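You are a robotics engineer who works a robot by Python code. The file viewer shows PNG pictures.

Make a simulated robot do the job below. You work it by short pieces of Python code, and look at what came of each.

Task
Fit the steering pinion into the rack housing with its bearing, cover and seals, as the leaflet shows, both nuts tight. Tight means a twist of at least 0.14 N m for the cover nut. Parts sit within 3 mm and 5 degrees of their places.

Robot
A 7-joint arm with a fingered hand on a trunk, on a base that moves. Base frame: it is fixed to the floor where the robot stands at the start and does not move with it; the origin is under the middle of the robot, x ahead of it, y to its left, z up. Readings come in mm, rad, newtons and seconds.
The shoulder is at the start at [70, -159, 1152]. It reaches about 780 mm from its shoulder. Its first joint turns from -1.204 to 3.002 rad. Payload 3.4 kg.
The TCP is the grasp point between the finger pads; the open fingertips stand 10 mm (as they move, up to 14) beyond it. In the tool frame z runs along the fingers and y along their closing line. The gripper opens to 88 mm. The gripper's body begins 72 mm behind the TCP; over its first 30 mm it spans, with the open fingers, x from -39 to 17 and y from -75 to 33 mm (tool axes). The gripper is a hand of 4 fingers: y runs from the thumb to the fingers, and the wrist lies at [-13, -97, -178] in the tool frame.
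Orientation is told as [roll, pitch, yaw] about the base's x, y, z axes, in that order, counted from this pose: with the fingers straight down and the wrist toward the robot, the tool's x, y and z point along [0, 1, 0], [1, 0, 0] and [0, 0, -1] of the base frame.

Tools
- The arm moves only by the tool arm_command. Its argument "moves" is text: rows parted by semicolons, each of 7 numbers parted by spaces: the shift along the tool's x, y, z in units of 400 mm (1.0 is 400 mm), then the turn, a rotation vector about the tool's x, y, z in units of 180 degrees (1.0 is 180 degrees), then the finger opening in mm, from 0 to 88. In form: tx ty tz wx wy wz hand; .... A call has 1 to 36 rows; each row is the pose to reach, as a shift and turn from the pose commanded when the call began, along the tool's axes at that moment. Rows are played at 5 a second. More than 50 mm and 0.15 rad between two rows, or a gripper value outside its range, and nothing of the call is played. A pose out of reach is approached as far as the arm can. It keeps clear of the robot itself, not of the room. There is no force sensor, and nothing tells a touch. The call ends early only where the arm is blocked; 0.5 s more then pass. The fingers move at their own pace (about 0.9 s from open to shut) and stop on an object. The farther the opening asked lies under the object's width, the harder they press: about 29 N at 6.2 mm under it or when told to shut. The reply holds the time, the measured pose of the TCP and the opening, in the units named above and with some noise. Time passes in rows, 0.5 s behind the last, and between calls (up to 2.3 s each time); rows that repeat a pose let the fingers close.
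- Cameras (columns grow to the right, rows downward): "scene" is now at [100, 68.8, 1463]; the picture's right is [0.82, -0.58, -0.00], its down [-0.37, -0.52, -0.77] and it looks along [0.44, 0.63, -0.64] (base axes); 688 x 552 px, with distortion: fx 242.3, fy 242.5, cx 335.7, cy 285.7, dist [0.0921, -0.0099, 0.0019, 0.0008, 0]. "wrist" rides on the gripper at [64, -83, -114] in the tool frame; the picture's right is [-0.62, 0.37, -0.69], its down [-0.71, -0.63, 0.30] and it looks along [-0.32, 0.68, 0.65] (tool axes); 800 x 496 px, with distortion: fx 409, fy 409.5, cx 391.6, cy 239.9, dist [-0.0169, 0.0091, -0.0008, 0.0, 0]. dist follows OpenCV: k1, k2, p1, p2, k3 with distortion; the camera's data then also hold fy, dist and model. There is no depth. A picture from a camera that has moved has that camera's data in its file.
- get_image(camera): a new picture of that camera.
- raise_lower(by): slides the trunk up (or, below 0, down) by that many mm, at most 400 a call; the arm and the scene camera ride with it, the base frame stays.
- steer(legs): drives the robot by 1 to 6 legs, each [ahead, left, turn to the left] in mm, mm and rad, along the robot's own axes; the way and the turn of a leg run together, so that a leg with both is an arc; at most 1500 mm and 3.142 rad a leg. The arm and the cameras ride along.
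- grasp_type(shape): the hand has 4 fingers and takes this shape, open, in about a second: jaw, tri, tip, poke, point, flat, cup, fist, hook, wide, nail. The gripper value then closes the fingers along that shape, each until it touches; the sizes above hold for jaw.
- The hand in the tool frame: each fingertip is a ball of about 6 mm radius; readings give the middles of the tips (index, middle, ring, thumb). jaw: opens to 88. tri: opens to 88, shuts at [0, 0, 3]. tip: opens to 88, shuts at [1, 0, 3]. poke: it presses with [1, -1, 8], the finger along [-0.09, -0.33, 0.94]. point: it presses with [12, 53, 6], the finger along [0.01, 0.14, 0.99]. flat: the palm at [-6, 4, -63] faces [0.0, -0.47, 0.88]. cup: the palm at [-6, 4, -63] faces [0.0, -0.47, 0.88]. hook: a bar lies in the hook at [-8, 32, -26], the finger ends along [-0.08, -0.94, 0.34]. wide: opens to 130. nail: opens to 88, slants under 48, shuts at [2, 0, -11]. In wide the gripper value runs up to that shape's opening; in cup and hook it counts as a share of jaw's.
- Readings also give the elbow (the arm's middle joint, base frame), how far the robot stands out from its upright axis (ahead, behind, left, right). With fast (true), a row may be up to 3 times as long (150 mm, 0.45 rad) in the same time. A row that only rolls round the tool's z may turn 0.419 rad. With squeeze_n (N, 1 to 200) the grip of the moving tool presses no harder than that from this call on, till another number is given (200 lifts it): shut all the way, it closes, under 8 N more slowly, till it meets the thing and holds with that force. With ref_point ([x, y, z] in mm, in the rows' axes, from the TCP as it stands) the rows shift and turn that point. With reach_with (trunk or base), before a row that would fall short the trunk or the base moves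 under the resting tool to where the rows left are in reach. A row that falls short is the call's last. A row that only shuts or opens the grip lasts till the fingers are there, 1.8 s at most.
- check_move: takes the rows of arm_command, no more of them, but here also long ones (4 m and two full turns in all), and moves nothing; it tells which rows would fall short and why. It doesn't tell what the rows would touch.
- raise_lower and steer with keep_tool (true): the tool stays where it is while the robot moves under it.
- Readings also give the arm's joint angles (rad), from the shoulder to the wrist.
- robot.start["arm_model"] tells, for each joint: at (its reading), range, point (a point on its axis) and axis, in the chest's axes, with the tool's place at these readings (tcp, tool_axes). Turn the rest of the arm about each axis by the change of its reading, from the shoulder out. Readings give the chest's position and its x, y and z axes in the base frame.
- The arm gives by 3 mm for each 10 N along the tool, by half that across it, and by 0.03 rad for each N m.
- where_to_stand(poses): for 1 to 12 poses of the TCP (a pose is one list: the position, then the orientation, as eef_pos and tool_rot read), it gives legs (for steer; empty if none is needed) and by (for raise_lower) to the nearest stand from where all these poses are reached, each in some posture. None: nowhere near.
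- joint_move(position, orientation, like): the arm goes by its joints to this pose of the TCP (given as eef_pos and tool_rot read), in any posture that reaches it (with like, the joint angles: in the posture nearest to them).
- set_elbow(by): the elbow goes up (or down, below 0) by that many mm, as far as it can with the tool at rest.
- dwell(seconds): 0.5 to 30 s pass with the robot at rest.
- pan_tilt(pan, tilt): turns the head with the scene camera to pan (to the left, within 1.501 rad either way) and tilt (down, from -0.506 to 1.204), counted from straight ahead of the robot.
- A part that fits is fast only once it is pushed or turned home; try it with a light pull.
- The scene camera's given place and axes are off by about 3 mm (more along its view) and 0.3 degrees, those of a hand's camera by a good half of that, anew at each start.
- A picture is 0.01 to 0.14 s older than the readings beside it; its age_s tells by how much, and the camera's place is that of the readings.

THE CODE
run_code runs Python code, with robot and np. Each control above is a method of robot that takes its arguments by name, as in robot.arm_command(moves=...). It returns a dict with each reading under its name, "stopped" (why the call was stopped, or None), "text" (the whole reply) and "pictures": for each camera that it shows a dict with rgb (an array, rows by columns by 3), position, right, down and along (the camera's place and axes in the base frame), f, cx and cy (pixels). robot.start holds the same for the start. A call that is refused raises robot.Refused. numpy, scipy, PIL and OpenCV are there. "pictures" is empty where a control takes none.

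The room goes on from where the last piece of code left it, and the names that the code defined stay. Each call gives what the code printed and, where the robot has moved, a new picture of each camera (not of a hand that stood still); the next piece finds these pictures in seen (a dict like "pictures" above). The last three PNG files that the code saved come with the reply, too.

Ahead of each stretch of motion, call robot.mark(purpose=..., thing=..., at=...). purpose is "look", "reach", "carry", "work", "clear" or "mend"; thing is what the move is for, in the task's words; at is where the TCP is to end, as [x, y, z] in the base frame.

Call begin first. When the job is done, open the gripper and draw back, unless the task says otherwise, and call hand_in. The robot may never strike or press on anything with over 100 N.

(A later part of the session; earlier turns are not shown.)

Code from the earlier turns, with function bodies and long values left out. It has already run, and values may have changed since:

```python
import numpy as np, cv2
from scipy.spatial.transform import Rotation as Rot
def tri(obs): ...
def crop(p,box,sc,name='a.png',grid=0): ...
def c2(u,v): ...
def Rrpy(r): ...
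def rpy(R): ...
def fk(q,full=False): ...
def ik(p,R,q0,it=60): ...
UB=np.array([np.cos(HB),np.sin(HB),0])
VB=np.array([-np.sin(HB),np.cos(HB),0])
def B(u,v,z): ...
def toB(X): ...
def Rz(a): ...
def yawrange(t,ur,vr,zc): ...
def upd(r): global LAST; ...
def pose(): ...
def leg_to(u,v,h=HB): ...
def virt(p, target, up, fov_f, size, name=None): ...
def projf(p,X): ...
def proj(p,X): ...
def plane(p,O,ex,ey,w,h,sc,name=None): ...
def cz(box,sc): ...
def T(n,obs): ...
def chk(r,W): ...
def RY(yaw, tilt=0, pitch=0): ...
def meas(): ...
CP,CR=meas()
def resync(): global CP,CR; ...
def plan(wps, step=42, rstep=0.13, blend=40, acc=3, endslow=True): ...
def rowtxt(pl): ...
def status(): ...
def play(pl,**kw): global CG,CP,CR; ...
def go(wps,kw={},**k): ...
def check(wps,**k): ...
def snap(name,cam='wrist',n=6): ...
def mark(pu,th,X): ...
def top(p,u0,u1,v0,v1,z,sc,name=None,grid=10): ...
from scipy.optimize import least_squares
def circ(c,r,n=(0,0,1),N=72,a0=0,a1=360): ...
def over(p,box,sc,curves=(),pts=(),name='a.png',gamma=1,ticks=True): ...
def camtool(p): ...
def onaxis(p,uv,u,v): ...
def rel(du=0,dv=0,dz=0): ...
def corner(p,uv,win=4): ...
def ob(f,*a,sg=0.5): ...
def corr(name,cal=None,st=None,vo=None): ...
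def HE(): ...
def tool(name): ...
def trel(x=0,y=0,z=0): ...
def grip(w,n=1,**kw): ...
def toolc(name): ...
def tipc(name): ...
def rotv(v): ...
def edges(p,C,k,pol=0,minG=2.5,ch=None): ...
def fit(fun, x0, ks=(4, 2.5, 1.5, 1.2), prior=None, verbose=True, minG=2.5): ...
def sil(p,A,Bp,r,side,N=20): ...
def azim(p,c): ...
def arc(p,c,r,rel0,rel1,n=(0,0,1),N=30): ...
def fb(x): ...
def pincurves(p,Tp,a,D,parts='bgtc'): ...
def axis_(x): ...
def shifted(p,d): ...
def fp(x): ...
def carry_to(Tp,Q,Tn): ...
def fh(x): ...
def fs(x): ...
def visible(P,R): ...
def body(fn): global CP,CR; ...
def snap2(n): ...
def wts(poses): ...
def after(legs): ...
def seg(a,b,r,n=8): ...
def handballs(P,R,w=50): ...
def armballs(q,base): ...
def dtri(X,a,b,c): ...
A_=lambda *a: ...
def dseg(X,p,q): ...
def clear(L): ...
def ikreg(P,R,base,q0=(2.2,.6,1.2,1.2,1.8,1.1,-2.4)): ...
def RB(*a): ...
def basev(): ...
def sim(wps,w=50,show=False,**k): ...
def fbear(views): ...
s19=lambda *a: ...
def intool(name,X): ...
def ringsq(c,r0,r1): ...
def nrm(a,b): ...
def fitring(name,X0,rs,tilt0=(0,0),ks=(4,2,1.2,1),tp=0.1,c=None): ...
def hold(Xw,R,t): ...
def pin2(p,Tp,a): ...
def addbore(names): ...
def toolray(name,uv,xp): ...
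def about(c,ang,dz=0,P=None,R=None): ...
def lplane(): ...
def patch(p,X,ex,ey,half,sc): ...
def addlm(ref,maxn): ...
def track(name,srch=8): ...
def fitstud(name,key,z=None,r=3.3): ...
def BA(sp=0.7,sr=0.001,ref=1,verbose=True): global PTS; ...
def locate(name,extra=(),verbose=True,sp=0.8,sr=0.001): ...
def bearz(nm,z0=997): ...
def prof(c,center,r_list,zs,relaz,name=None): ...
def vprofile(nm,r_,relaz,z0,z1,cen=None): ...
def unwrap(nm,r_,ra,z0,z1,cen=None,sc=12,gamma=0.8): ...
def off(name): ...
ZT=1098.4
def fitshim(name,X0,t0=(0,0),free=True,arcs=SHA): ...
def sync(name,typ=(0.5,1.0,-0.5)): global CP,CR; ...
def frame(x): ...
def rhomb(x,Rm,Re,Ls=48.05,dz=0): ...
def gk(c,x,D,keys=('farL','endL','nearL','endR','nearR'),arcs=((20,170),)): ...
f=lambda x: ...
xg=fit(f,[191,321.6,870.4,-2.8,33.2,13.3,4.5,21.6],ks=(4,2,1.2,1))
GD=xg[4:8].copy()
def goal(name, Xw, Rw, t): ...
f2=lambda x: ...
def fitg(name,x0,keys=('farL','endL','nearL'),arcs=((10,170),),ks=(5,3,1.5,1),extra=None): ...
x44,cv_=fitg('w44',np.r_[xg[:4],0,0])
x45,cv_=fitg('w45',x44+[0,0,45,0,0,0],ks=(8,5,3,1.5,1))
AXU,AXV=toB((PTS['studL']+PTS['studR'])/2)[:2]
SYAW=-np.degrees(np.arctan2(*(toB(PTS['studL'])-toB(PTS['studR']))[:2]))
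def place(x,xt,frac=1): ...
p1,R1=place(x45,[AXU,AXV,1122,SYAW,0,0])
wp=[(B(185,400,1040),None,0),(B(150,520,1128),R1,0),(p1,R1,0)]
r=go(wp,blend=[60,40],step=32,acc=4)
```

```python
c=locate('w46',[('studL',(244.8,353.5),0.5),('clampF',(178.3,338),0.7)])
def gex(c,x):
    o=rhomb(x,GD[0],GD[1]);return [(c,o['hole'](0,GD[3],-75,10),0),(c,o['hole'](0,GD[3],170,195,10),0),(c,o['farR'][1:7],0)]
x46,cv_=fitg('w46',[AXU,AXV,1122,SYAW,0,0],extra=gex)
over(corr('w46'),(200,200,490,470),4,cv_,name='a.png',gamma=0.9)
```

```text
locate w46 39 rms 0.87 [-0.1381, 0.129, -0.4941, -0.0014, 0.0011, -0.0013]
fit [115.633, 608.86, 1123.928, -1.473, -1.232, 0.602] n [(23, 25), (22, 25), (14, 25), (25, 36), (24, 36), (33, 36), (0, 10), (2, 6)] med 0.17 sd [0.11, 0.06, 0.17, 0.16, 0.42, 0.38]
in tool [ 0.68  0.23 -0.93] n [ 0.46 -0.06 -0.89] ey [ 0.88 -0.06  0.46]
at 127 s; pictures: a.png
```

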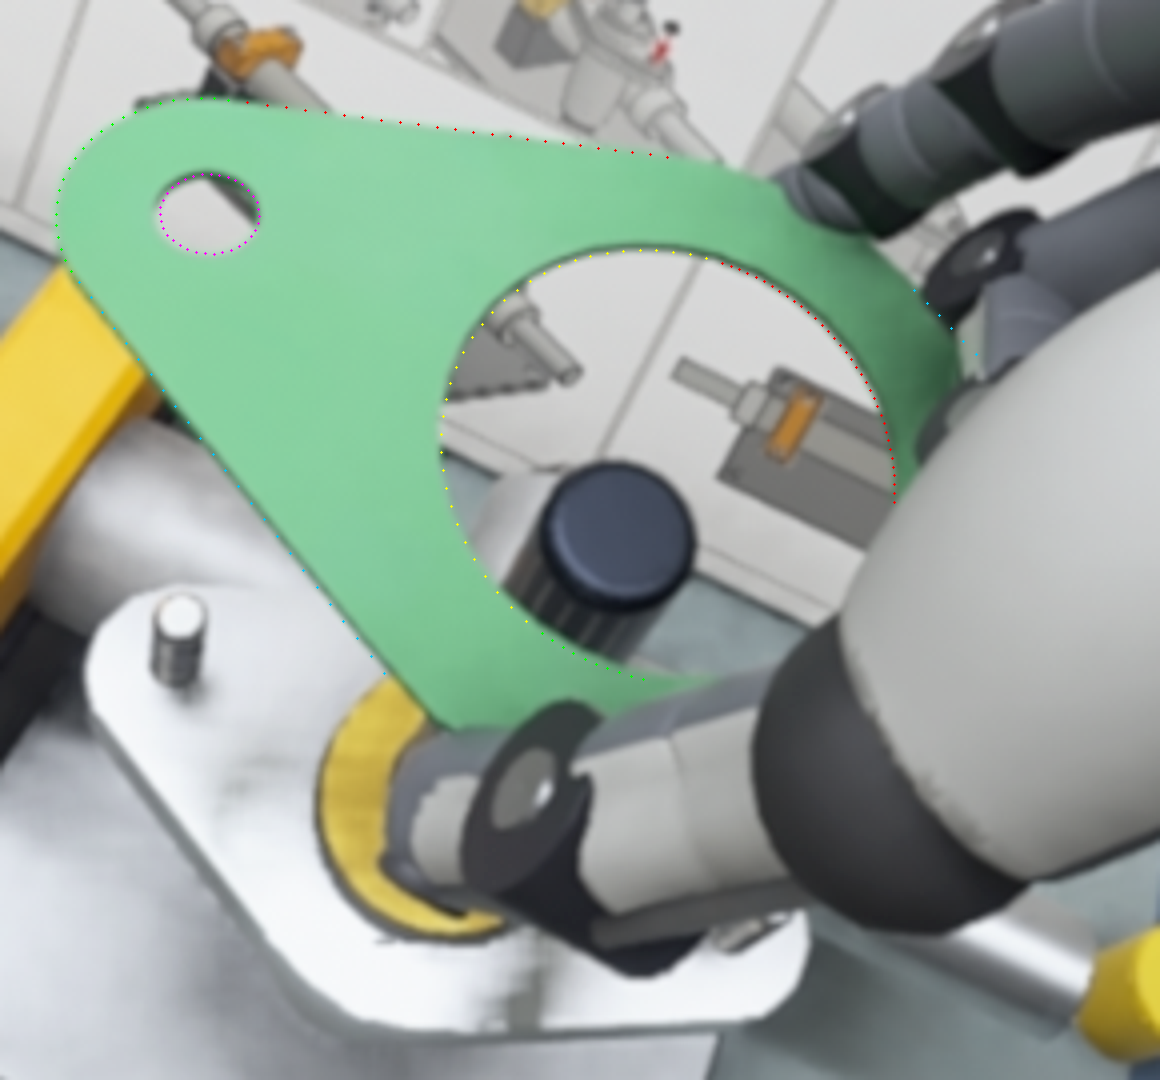

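```python
def fit(fun,x0,ks=(4,2.5,1.5,1.2),prior=None,verbose=True,minG=2.5,ch=None):
    x=np.array(x0,float)
    for k in ks:
        cs=fun(x);E=[edges(c[0],c[1],k,c[2],minG,ch) for c in cs]
        def res(y):
            r=[(((projf(c[0],c[1])-e)*n).sum(1)*(c[3] if len(c)>3 else 1))[ok] for c,(e,n,ok) in zip(fun(y),E)]
            if prior is not None: r.append(np.atleast_1d(prior(y)))
            return np.concatenate(r)
        o=least_squares(res,x,loss='cauchy',f_scale=0.4,x_scale=1.0);x=o.x
    if verbose:
        print('fit',np.round(x,2).tolist(),'n',[(int(e[2].sum()),len(e[2])) for e in E],'med',np.median(np.abs(o.fun)).round(2),'sd',(0.4*np.sqrt(np.diag(np.linalg.pinv(o.jac.T@o.jac)))).round(2).tolist())
    return x
GCH=(-0.5,1,-0.5)
def fitg(name,x0,keys=('farL','endL','nearL'),arcs=((10,170),),ks=(5,3,1.5,1),extra=None,D=None):
    c=corr(name);f=lambda x:gk(c,x,GD if D is None else D,keys,arcs)+(extra(c,x) if extra else [])
    x=fit(f,x0,ks=ks,ch=GCH);P,R=toolc(name);O,ex,ey,n=frame(x);print('in tool',R.T@(O-P),'n',(R.T@n).round(3).tolist(),'ey',(R.T@ey).round(3).tolist());return x,[k[1] for k in f(x)]
c=corr('w42')
f=lambda x:gk(c,np.r_[x[:4],0,0],x[4:8],('farL','endL','nearL'),((-20,170),))+[(c,rhomb(np.r_[x[:4],0,0],x[4],x[5])['endR'][6:],0),(c,rhomb(np.r_[x[:4],0,0],x[4],x[5])['nearR'][5:],0),(c,rhomb(np.r_[x[:4],0,0],x[4],x[5])['hole'](-1,x[6],150,360),0)]
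xg=fit(f,xg,ks=(2,1.2,1),ch=GCH);GD=xg[4:8].copy()
for n_,x0 in(('w43',np.r_[xg[:4],0,0]),('w44',x44),('w45',x45),('w46',x46)): x_,cv_=fitg(n_,x0,extra=gex)
x46=x_
c=corr('w46');print([(o[0],(proj(c,PTS[o[0]])[0]-o[2]).round(1).tolist()) for o in track('w46') if np.abs(proj(c,PTS[o[0]])[0]-o[2]).max()>0.4],proj(c,PTS['studL']),proj(c,PTS['clampF']))
over(corr('w46'),(200,200,490,470),4,cv_,name='a.png',gamma=0.9)
```

```text
fit [190.81, 321.6, 870.63, -3.11, 33.12, 13.12, 4.18, 21.46] n [(25, 25), (25, 25), (25, 25), (36, 36), (35, 36), (19, 19), (19, 20), (34, 36)] med 0.12 sd [0.07, 0.03, 0.14, 0.03, 0.06, 0.05, 0.03, 0.04]
fit [192.11, 321.72, 867.73, -2.81, -1.53, -0.91] n [(25, 25), (25, 25), (25, 25), (36, 36), (36, 36), (26, 36), (10, 10), (1, 6)] med 0.13 sd [0.13, 0.05, 0.22, 0.11, 0.32, 0.3]
in tool [-1.26  0.64  3.21] n [0.495, -0.015, -0.869] ey [0.869, -0.005, 0.495]
fit [191.8, 320.93, 871.36, -0.45, -4.67, -0.91] n [(25, 25), (25, 25), (25, 25), (36, 36), (36, 36), (36, 36), (10, 10), (4, 6)] med 0.13 sd [0.09, 0.04, 0.15, 0.1, 0.29, 0.27]
in tool [0.59 0.6  0.45] n [0.494, -0.045, -0.868] ey [0.867, -0.046, 0.496]
fit [191.18, 319.59, 916.92, 0.88, -4.6, -3.61] n [(25, 25), (25, 25), (25, 25), (32, 36), (36, 36), (36, 36), (10, 10), (2, 6)] med 0.13 sd [0.1, 0.05, 0.17, 0.12, 0.32, 0.31]
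in tool [ 0.41  0.88 -0.54] n [0.468, -0.045, -0.883] ey [0.88, -0.071, 0.47]
fit [116.1, 609.36, 1124.32, -1.62, -0.04, 3.41] n [(25, 25), (23, 25), (17, 25), (17, 36), (35, 36), (36, 36), (8, 10), (1, 6)] med 0.17 sd [0.1, 0.05, 0.18, 0.15, 0.37, 0.32]
in tool [ 1.34  0.64 -1.05] n [0.486, -0.054, -0.872] ey [0.871, -0.052, 0.489]
[('L54', [0.4, 1.1]), ('L56', [0.7, 1.1])] [[244.47 353.98]] [[177.13 337.91]]
at 127 s; pictures: a.png
```

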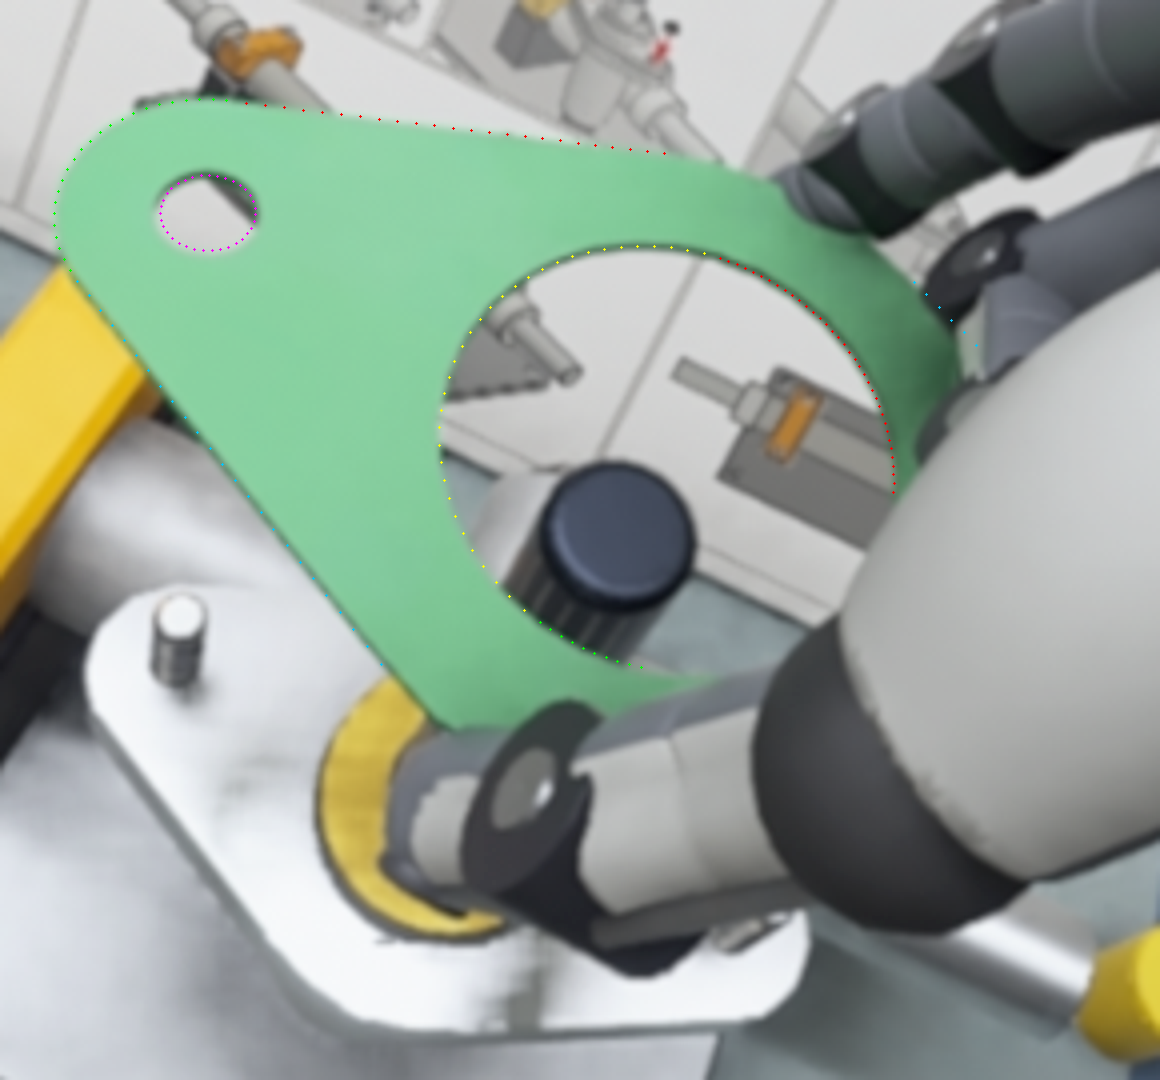

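```python
def tool2x(name,t,n,ey):
    P,R=toolc(name);O=P+R@t;n=R@np.array(n,float);ey=R@np.array(ey,float);n/=n[2]
    return np.r_[toB(O),np.degrees(np.arctan2(-ey@UB,ey@VB)),100*n@UB,100*n@VB]
xe=tool2x('w46',[1.1,0.3,-1.3],[0.48,-0.04,-0.876],[0.875,-0.06,0.48]);print(xe)
p1,R1=place(xe,[AXU,AXV,1020,SYAW,0,0])
mark('carry','gasket',p1)
r=go([(p1+[0,0,85],R1,0),(p1,R1,0)],step=20,blend=8);print(r['fingertips'])
W47,S47=snap2('47')
over(W47,(200,150,490,470),4,[],name='a.png',gamma=0.9)
over(S47,(200,250,330,350),10,[],name='b.png',gamma=0.9)
```

```text
[ 115.74  609.06 1124.44   -1.18    1.29    2.59]
t 128.9 tcp [ 119.82  607.96 1016.1 ] meas-cmd [ 1.53  1.26 -1.94] rot [0.0008, -0.0021, -0.0005] w 66.1 q [2.239, 0.262, 1.058, 2.154, 1.077, 0.878, -0.663] chest z 1157.5
[[-0.5, 35.1, 4.4], [-7.1, -2.3, -49.3], [-20.9, -4.6, -54.6], [-0.6, -36.3, 3.2]]
at 129 s; pictures: scene, wrist, a.png, b.png
```

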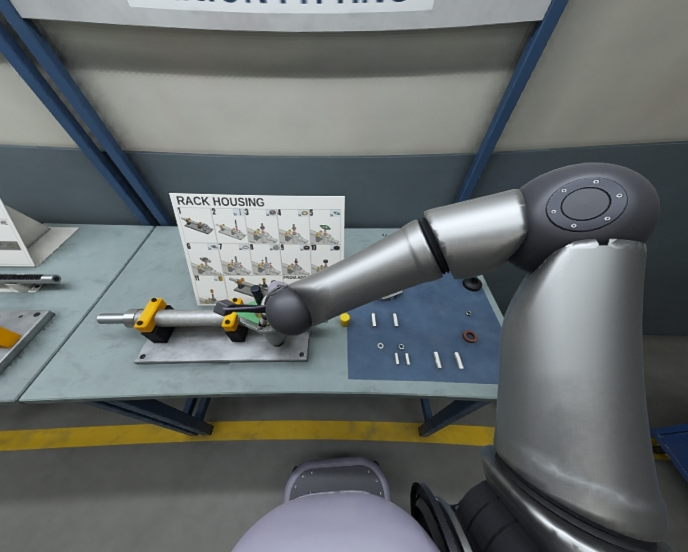

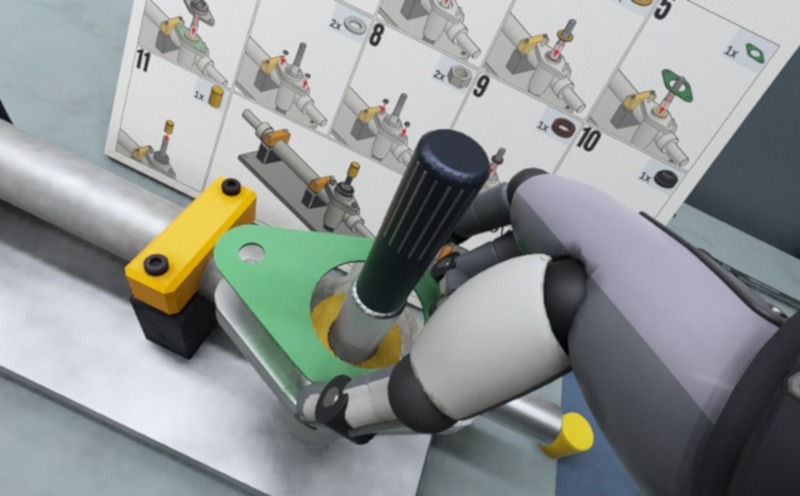

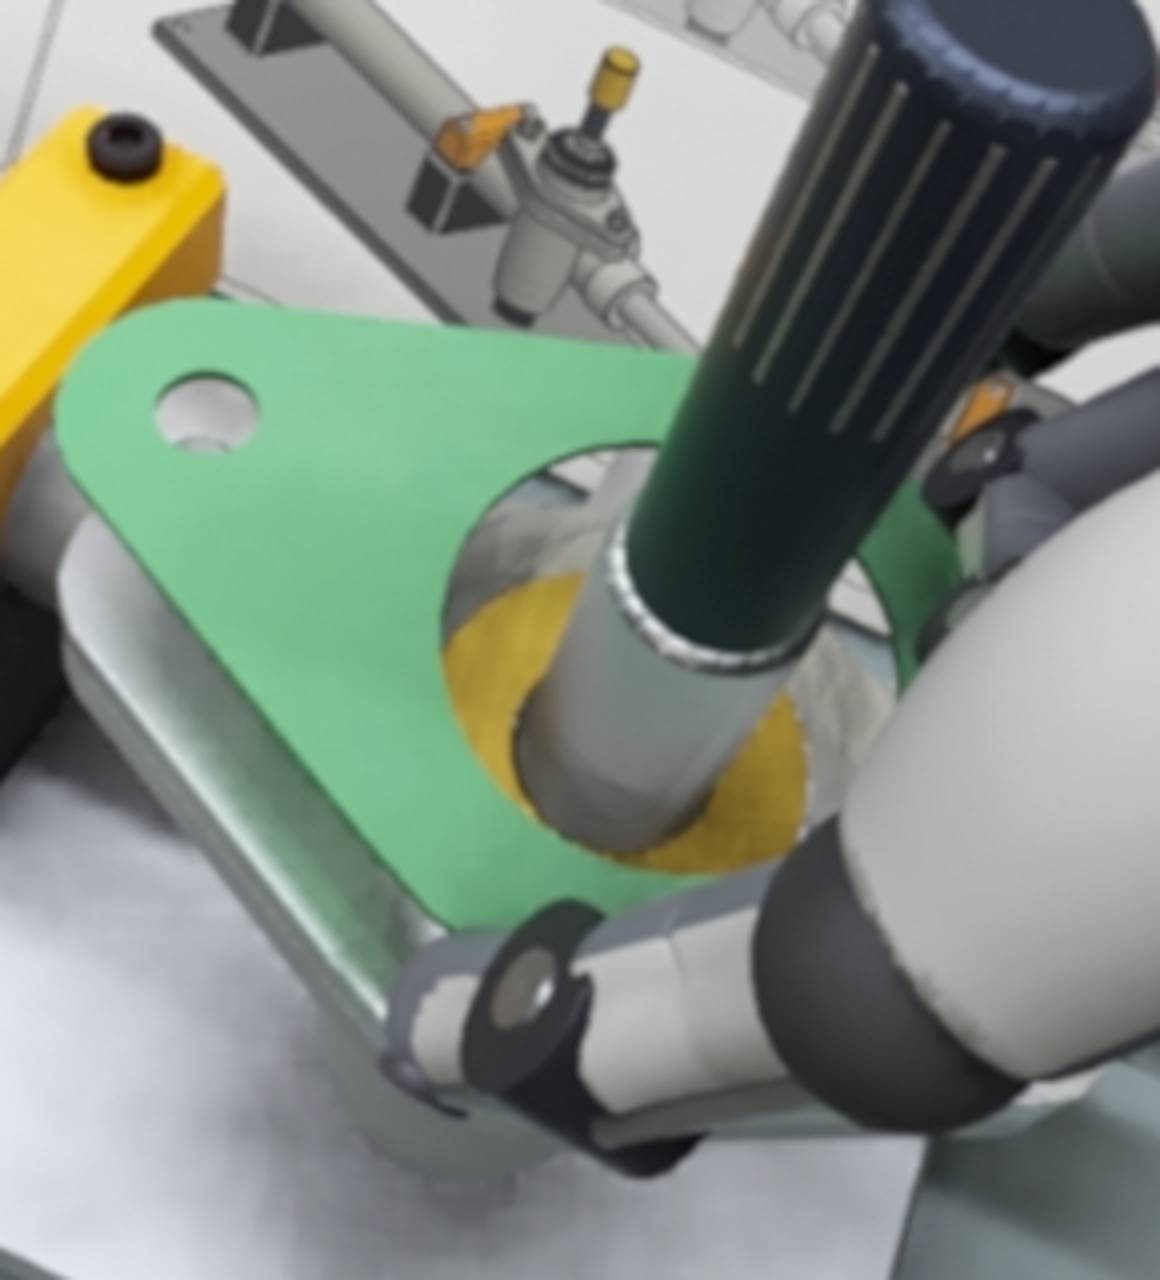

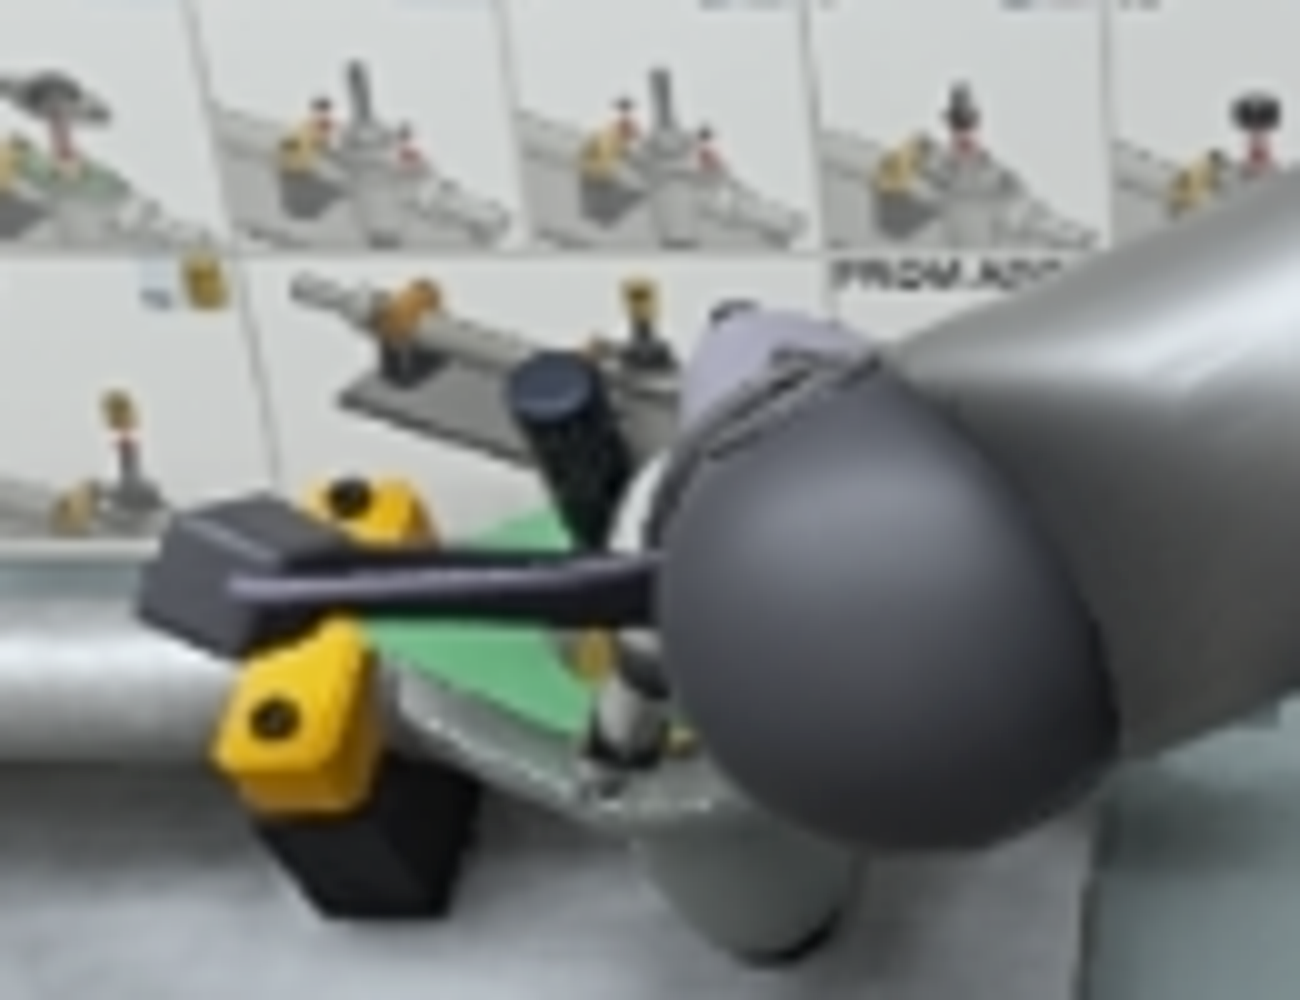

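```python
def pinloc(name):
    c=corr(name);return fit(lambda x:pin2(c,B(x[0],x[1],ZT),np.array([0,0,1.])),[AXU,AXV],ks=(4,2,1))
for n_ in('w15','w22','w24','w25','w27','w30','w37','w40'):
    c=corr(n_);print(n_,end=' ');fit(lambda x:pin2(c,B(*x[:3]),np.array([0,0,1.]))[:4 if n_!='w24' else 3],[AXU,AXV,ZT],ks=(3,2,1))
w47=cz((200,150),4)
c=locate('w47',[('clampF',(156.3,262.7),1),('clampB',w47(124,142),1)])
xt=pinloc('w47')
gex2=lambda c,x:[(c,rhomb(x,GD[0],GD[1])['hole'](0,GD[3],-75,-40,12),0),(c,rhomb(x,GD[0],GD[1])['hole'](0,GD[3],170,210,14),0)]
x47,cv_=fitg('w47',[AXU,AXV,1019,SYAW,0,0],arcs=((30,170),),extra=gex2)
def holes(x):
    O,ex,ey,n=frame(x);print('L',toB(O+48.05*ey)-toB(PTS['studL']),'R',toB(O-48.05*ey)-toB(PTS['studR']))
holes(x47);xe=tool2x('w47',[1.1,0.3,-1.3],[0.48,-0.04,-0.876],[0.875,-0.06,0.48]);holes(xe)
over(c,(205,215,345,315),10,cv_+[circ(PTS['studL'],3.3),circ(PTS['studL']-[0,0,.7],4)],name='a.png',gamma=1.2)
```

```text
w15 fit [120.46, 608.3, 1095.78] n [(20, 20), (20, 20), (30, 30), (30, 30)] med 0.12 sd [0.14, 0.05, 0.23]
w22 fit [119.3, 608.92, 1097.01] n [(19, 20), (20, 20), (26, 30), (24, 30)] med 0.17 sd [0.12, 0.04, 0.32]
w24 fit [118.62, 609.01, 1098.51] n [(13, 20), (15, 20), (30, 30)] med 0.14 sd [0.3, 0.16, 0.28]
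w25 fit [115.47, 610.27, 1104.27] n [(3, 20), (19, 20), (6, 30), (22, 30)] med 0.4 sd [0.14, 0.1, 0.17]
w27 fit [119.04, 608.65, 1098.49] n [(12, 20), (17, 20), (30, 30), (30, 30)] med 0.14 sd [0.06, 0.04, 0.04]
w30 fit [120.58, 608.66, 1097.39] n [(19, 20), (20, 20), (29, 30), (30, 30)] med 0.13 sd [0.12, 0.03, 0.12]
w37 fit [118.78, 608.21, 1098.34] n [(18, 20), (19, 20), (30, 30), (30, 30)] med 0.13 sd [0.04, 0.09, 0.22]
w40 fit [120.22, 608.66, 1097.55] n [(20, 20), (20, 20), (30, 30), (30, 30)] med 0.13 sd [0.1, 0.03, 0.13]
locate w47 29 rms 0.45 [-0.6991, 0.6329, -0.1524, -0.0005, -0.0009, -0.0003]
fit [119.73, 608.62] n [(19, 20), (16, 20), (30, 30), (29, 30)] med 0.25 sd [0.04, 0.03]
fit [120.22, 608.91, 1019.53, -1.01, -2.11, 1.77] n [(25, 25), (19, 25), (21, 25), (21, 36), (35, 36), (12, 12), (9, 14)] med 0.23 sd [0.13, 0.05, 0.23, 0.15, 0.46, 0.37]
in tool [ 1.64  0.43 -1.66] n [0.495, -0.065, -0.867] ey [0.866, -0.049, 0.498]
L [2.06 0.09 6.59] R [0.88 0.25 8.08]
L [ 1.41 -0.18  6.92] R [ 1.18 -0.06  6.62]
at 129 s; pictures: a.png
```

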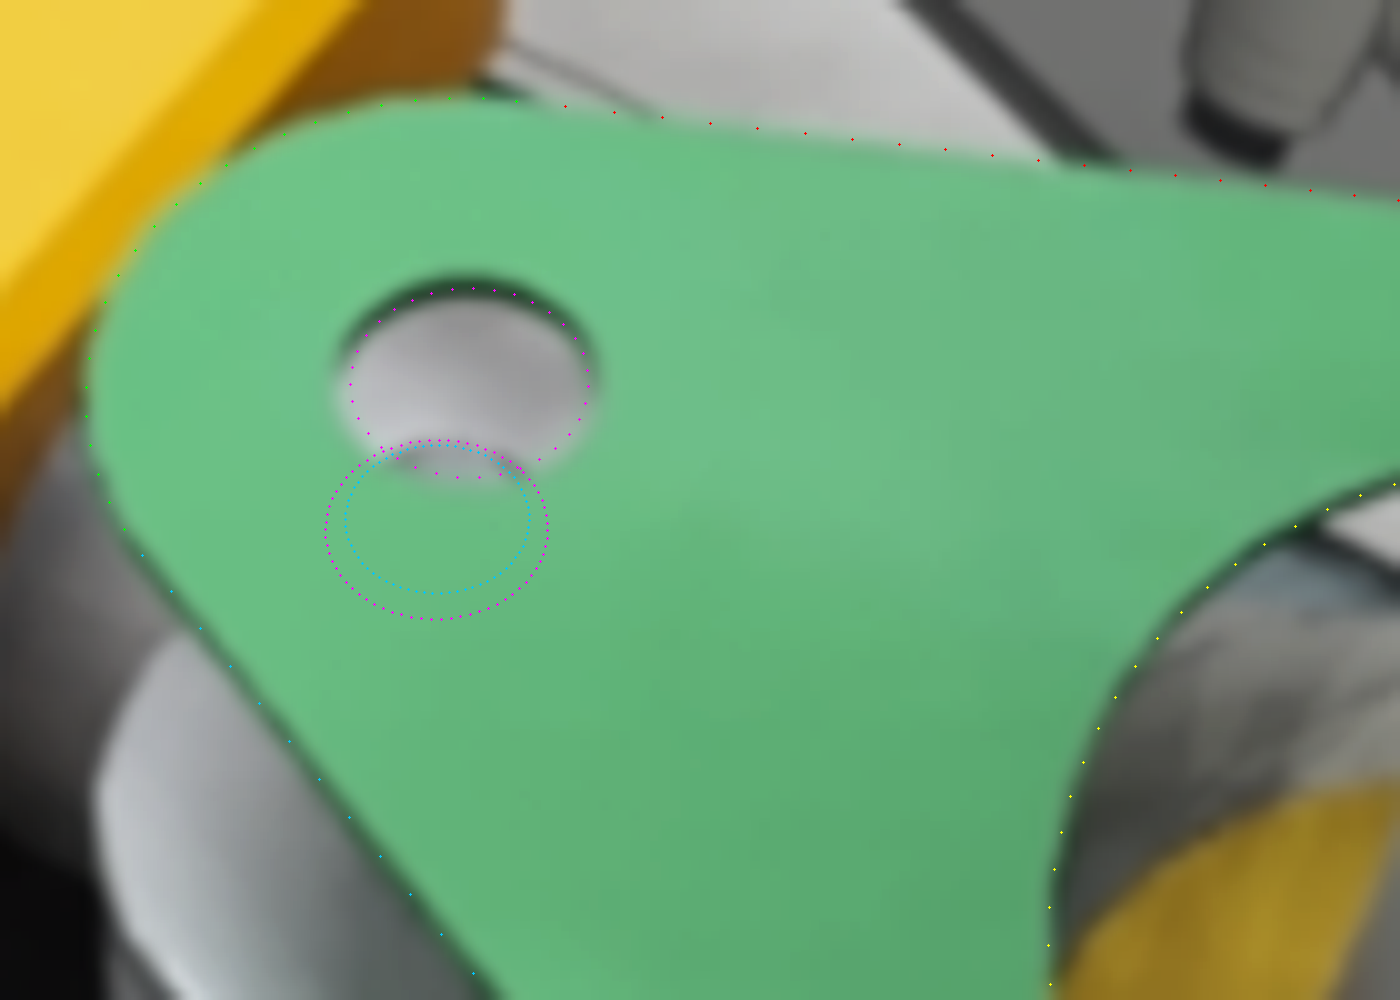

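```python
O=frame(x47)[0];p1,R1=about(O,0.3);p1=p1-1.1*UB-0.5*VB
mark('carry','gasket',p1+[0,0,-4.5])
r=play([(p1+[0,0,-2],R1,0),(p1+[0,0,-4.5],R1,0)])
W48,S48=snap2('48');c=locate('w48');pinloc('w48')
x48,cv_=fitg('w48',x47+[-1,-.5,-4.5,.3,0,0],arcs=((30,170),),extra=gex2);holes(x48)
over(c,(205,215,345,315),10,[circ(PTS['studL'],3.3)],name='a.png',gamma=1.2)
```

```text
t 129.8 tcp [ 120.08  608.39 1013.5 ] meas-cmd [ 2.89  2.21 -0.04] rot [0.0053, 0.0003, 0.003] w 66.1 q [2.232, 0.264, 1.051, 2.159, 1.058, 0.873, -0.654] chest z 1157.5
locate w48 25 rms 0.38 [0.0127, -0.2613, 0.907, -0.0006, 0.0005, -0.0006]
fit [119.94, 608.45] n [(19, 20), (15, 20), (30, 30), (28, 30)] med 0.13 sd [0.03, 0.02]
fit [118.91, 608.39, 1015.82, -0.76, -2.46, 1.36] n [(24, 25), (24, 25), (15, 25), (19, 36), (35, 36), (12, 12), (11, 14)] med 0.17 sd [0.12, 0.05, 0.21, 0.12, 0.4, 0.32]
in tool [ 1.61  0.1  -1.82] n [0.492, -0.069, -0.868] ey [0.867, -0.046, 0.496]
L [ 0.55 -0.43  3.09] R [-0.22 -0.29  4.18]
at 130 s; pictures: scene, wrist, a.png
```

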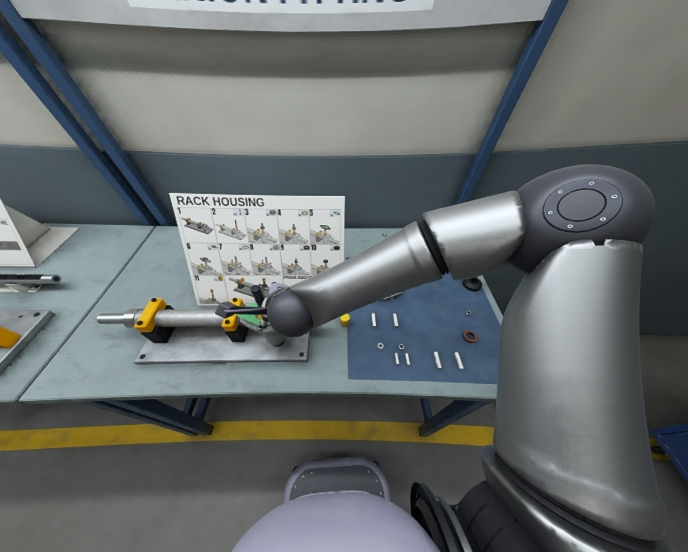

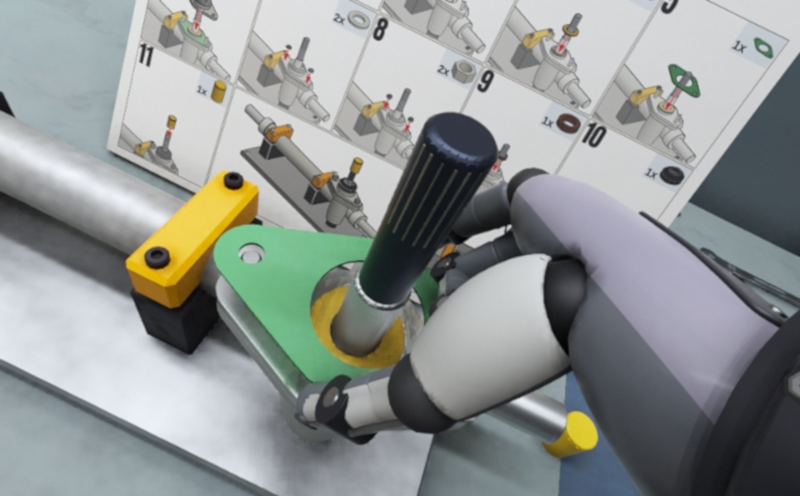

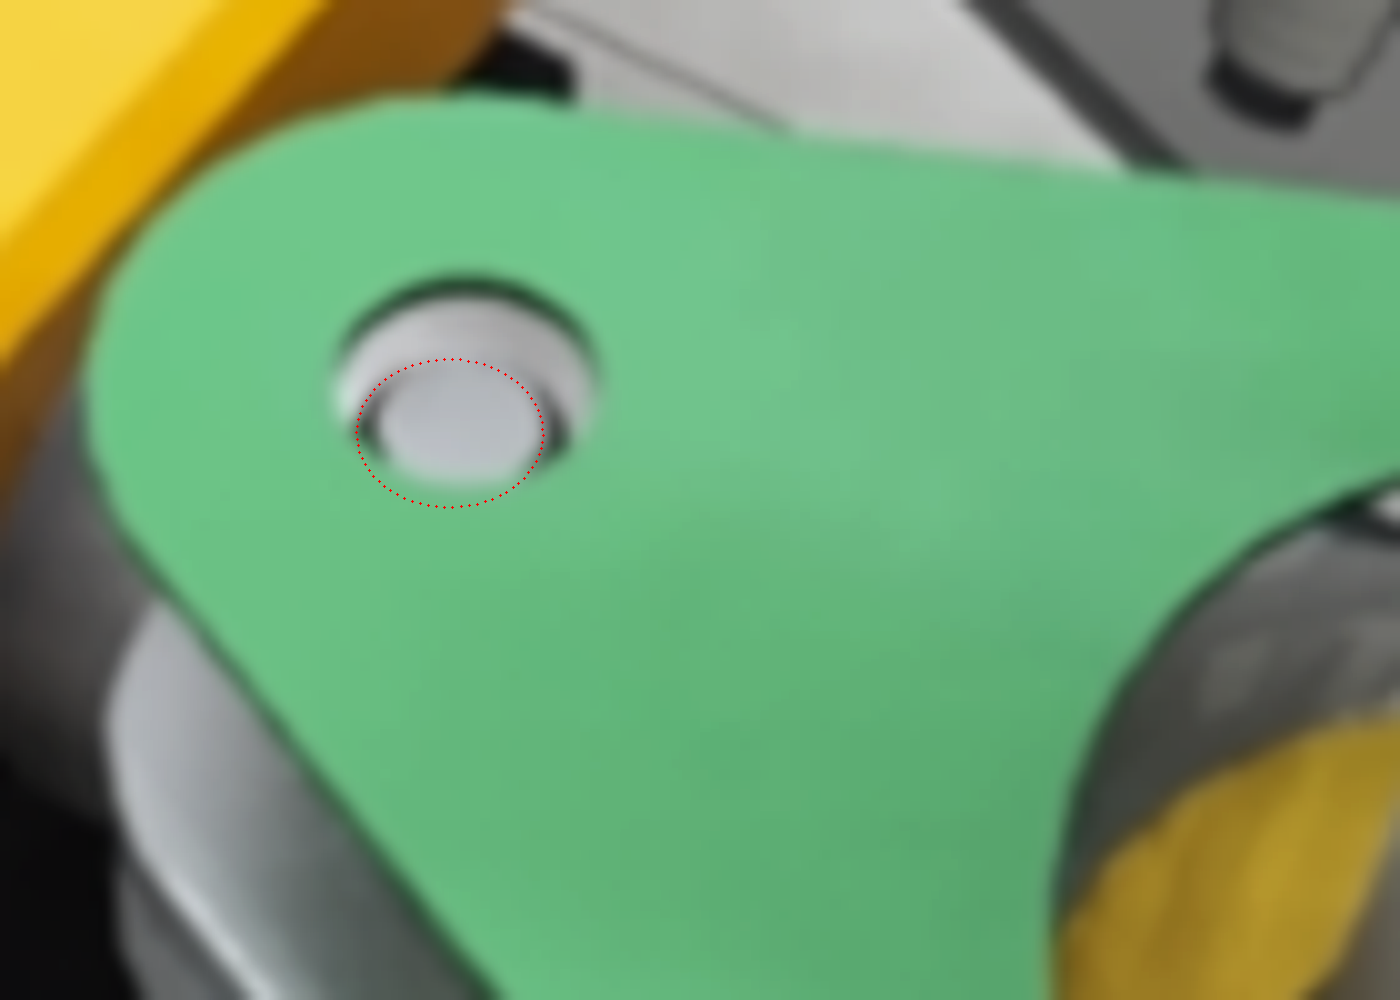

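```python
mark('carry','gasket',rel(dz=-9))
r=play([(rel(dz=-z),CR,0) for z in(1.5,3,4.5,6.5,9)]);print(r['fingertips'])
W49,S49=snap2('49');c=locate('w49')
x49,cv_=fitg('w49',x48+[0,0,-9,0,0,0],arcs=((30,170),),extra=gex2);holes(x49)
over(c,(200,150,490,470),4,[circ(PTS['studL'],3.3),circ(PTS['studR'],3.3)],name='a.png')
```

```text
t 131.8 tcp [ 116.82  607.37 1004.6 ] meas-cmd [-0.38  1.18  0.06] rot [0.0039, -0.0022, 0.0041] w 66.1 q [2.211, 0.257, 1.038, 2.164, 1.018, 0.876, -0.628] chest z 1157.5
[[-0.5, 35.1, 4.4], [-7.1, -2.3, -49.3], [-20.9, -4.6, -54.6], [-0.6, -36.3, 3.2]]
locate w49 20 rms 0.56 [-0.3761, 0.3295, 0.7388, -0.0008, -0.0009, -0.0005]
fit [118.36, 607.97, 1006.65, -0.81, -2.96, 1.5] n [(25, 25), (25, 25), (13, 25), (15, 36), (34, 36), (12, 12), (9, 14)] med 0.26 sd [0.13, 0.05, 0.22, 0.14, 0.46, 0.35]
in tool [ 1.73  0.02 -1.93] n [0.493, -0.072, -0.867] ey [0.867, -0.044, 0.497]
L [ 0.04 -0.84 -6.15] R [-0.81 -0.7  -4.93]
at 132 s; pictures: scene, wrist, a.png
```

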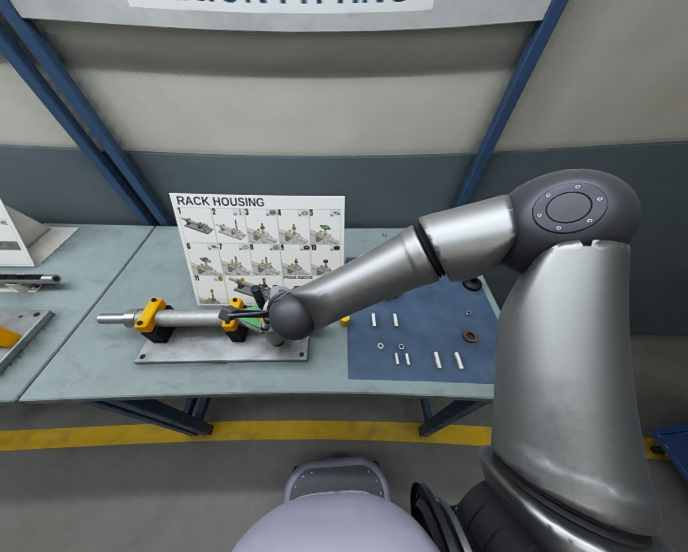

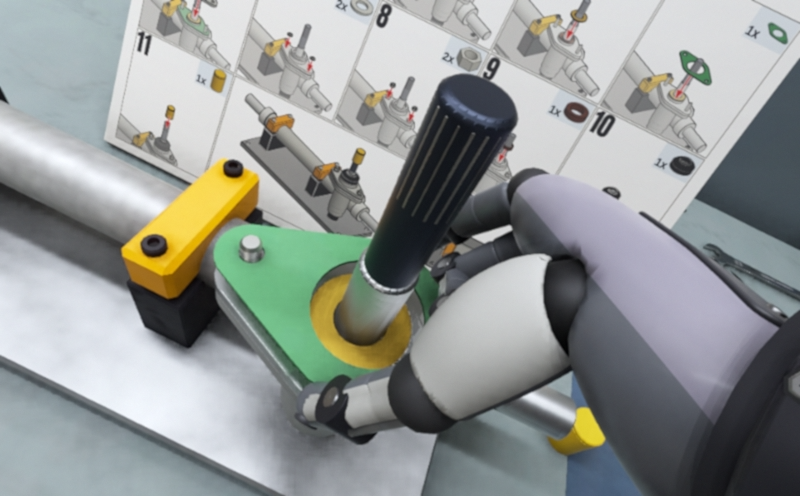

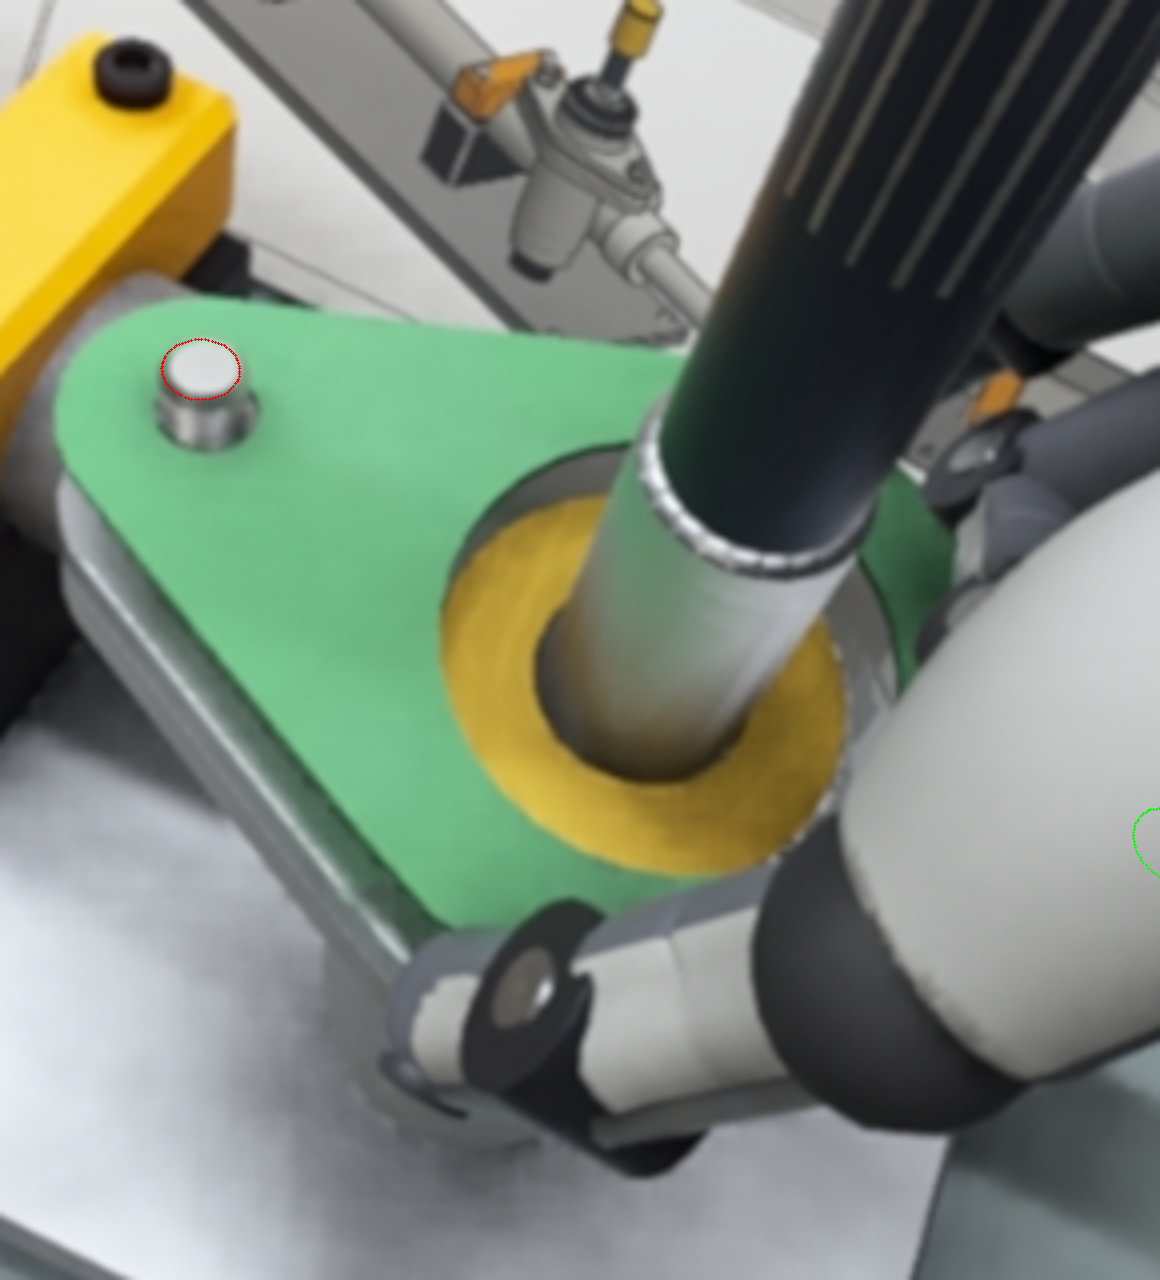

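```python
p1=rel(0.4,0.4,0)
mark('carry','gasket',p1+[0,0,-9.5])
r=play([(p1+[0,0,-z],CR,0) for z in(2.5,5,7.5,9.5)]);print(r['fingertips'])
W50,S50=snap2('50')
mark('clear','gasket',trel(-6,0,-75))
r=play([(CP,CR,74),(CP,CR,80)]+[(a,b,80) for a,b,g in plan([(trel(0,0,-15),None,80),(trel(-6,0,-75),None,80)],step=28,blend=5)])
W51,S51=snap2('51')
over(W50,(200,150,490,470),3,[],name='a.png')
over(W51,(100,200,480,496),4,[],name='b.png')
```

```text
t 132.9 tcp [118.72 607.3  996.7 ] meas-cmd [1.12 0.72 1.66] rot [0.0066, -0.0077, 0.0021] w 66.1 q [2.192, 0.248, 1.028, 2.162, 0.977, 0.885, -0.6] chest z 1157.6
[[-0.5, 35.1, 4.4], [-7.1, -2.3, -49.3], [-20.9, -4.6, -54.6], [-0.6, -36.3, 3.2]]
t 135.9 tcp [ 118.27  566.06 1057.1 ] meas-cmd [ 0.49  0.84 -0.78] rot [0.0021, 0.0004, 0.0051] w 79.7 q [2.384, 0.44, 1.035, 2.251, 1.218, 0.826, -0.822] chest z 1157.5
at 136 s; pictures: scene, wrist, a.png, b.png
```

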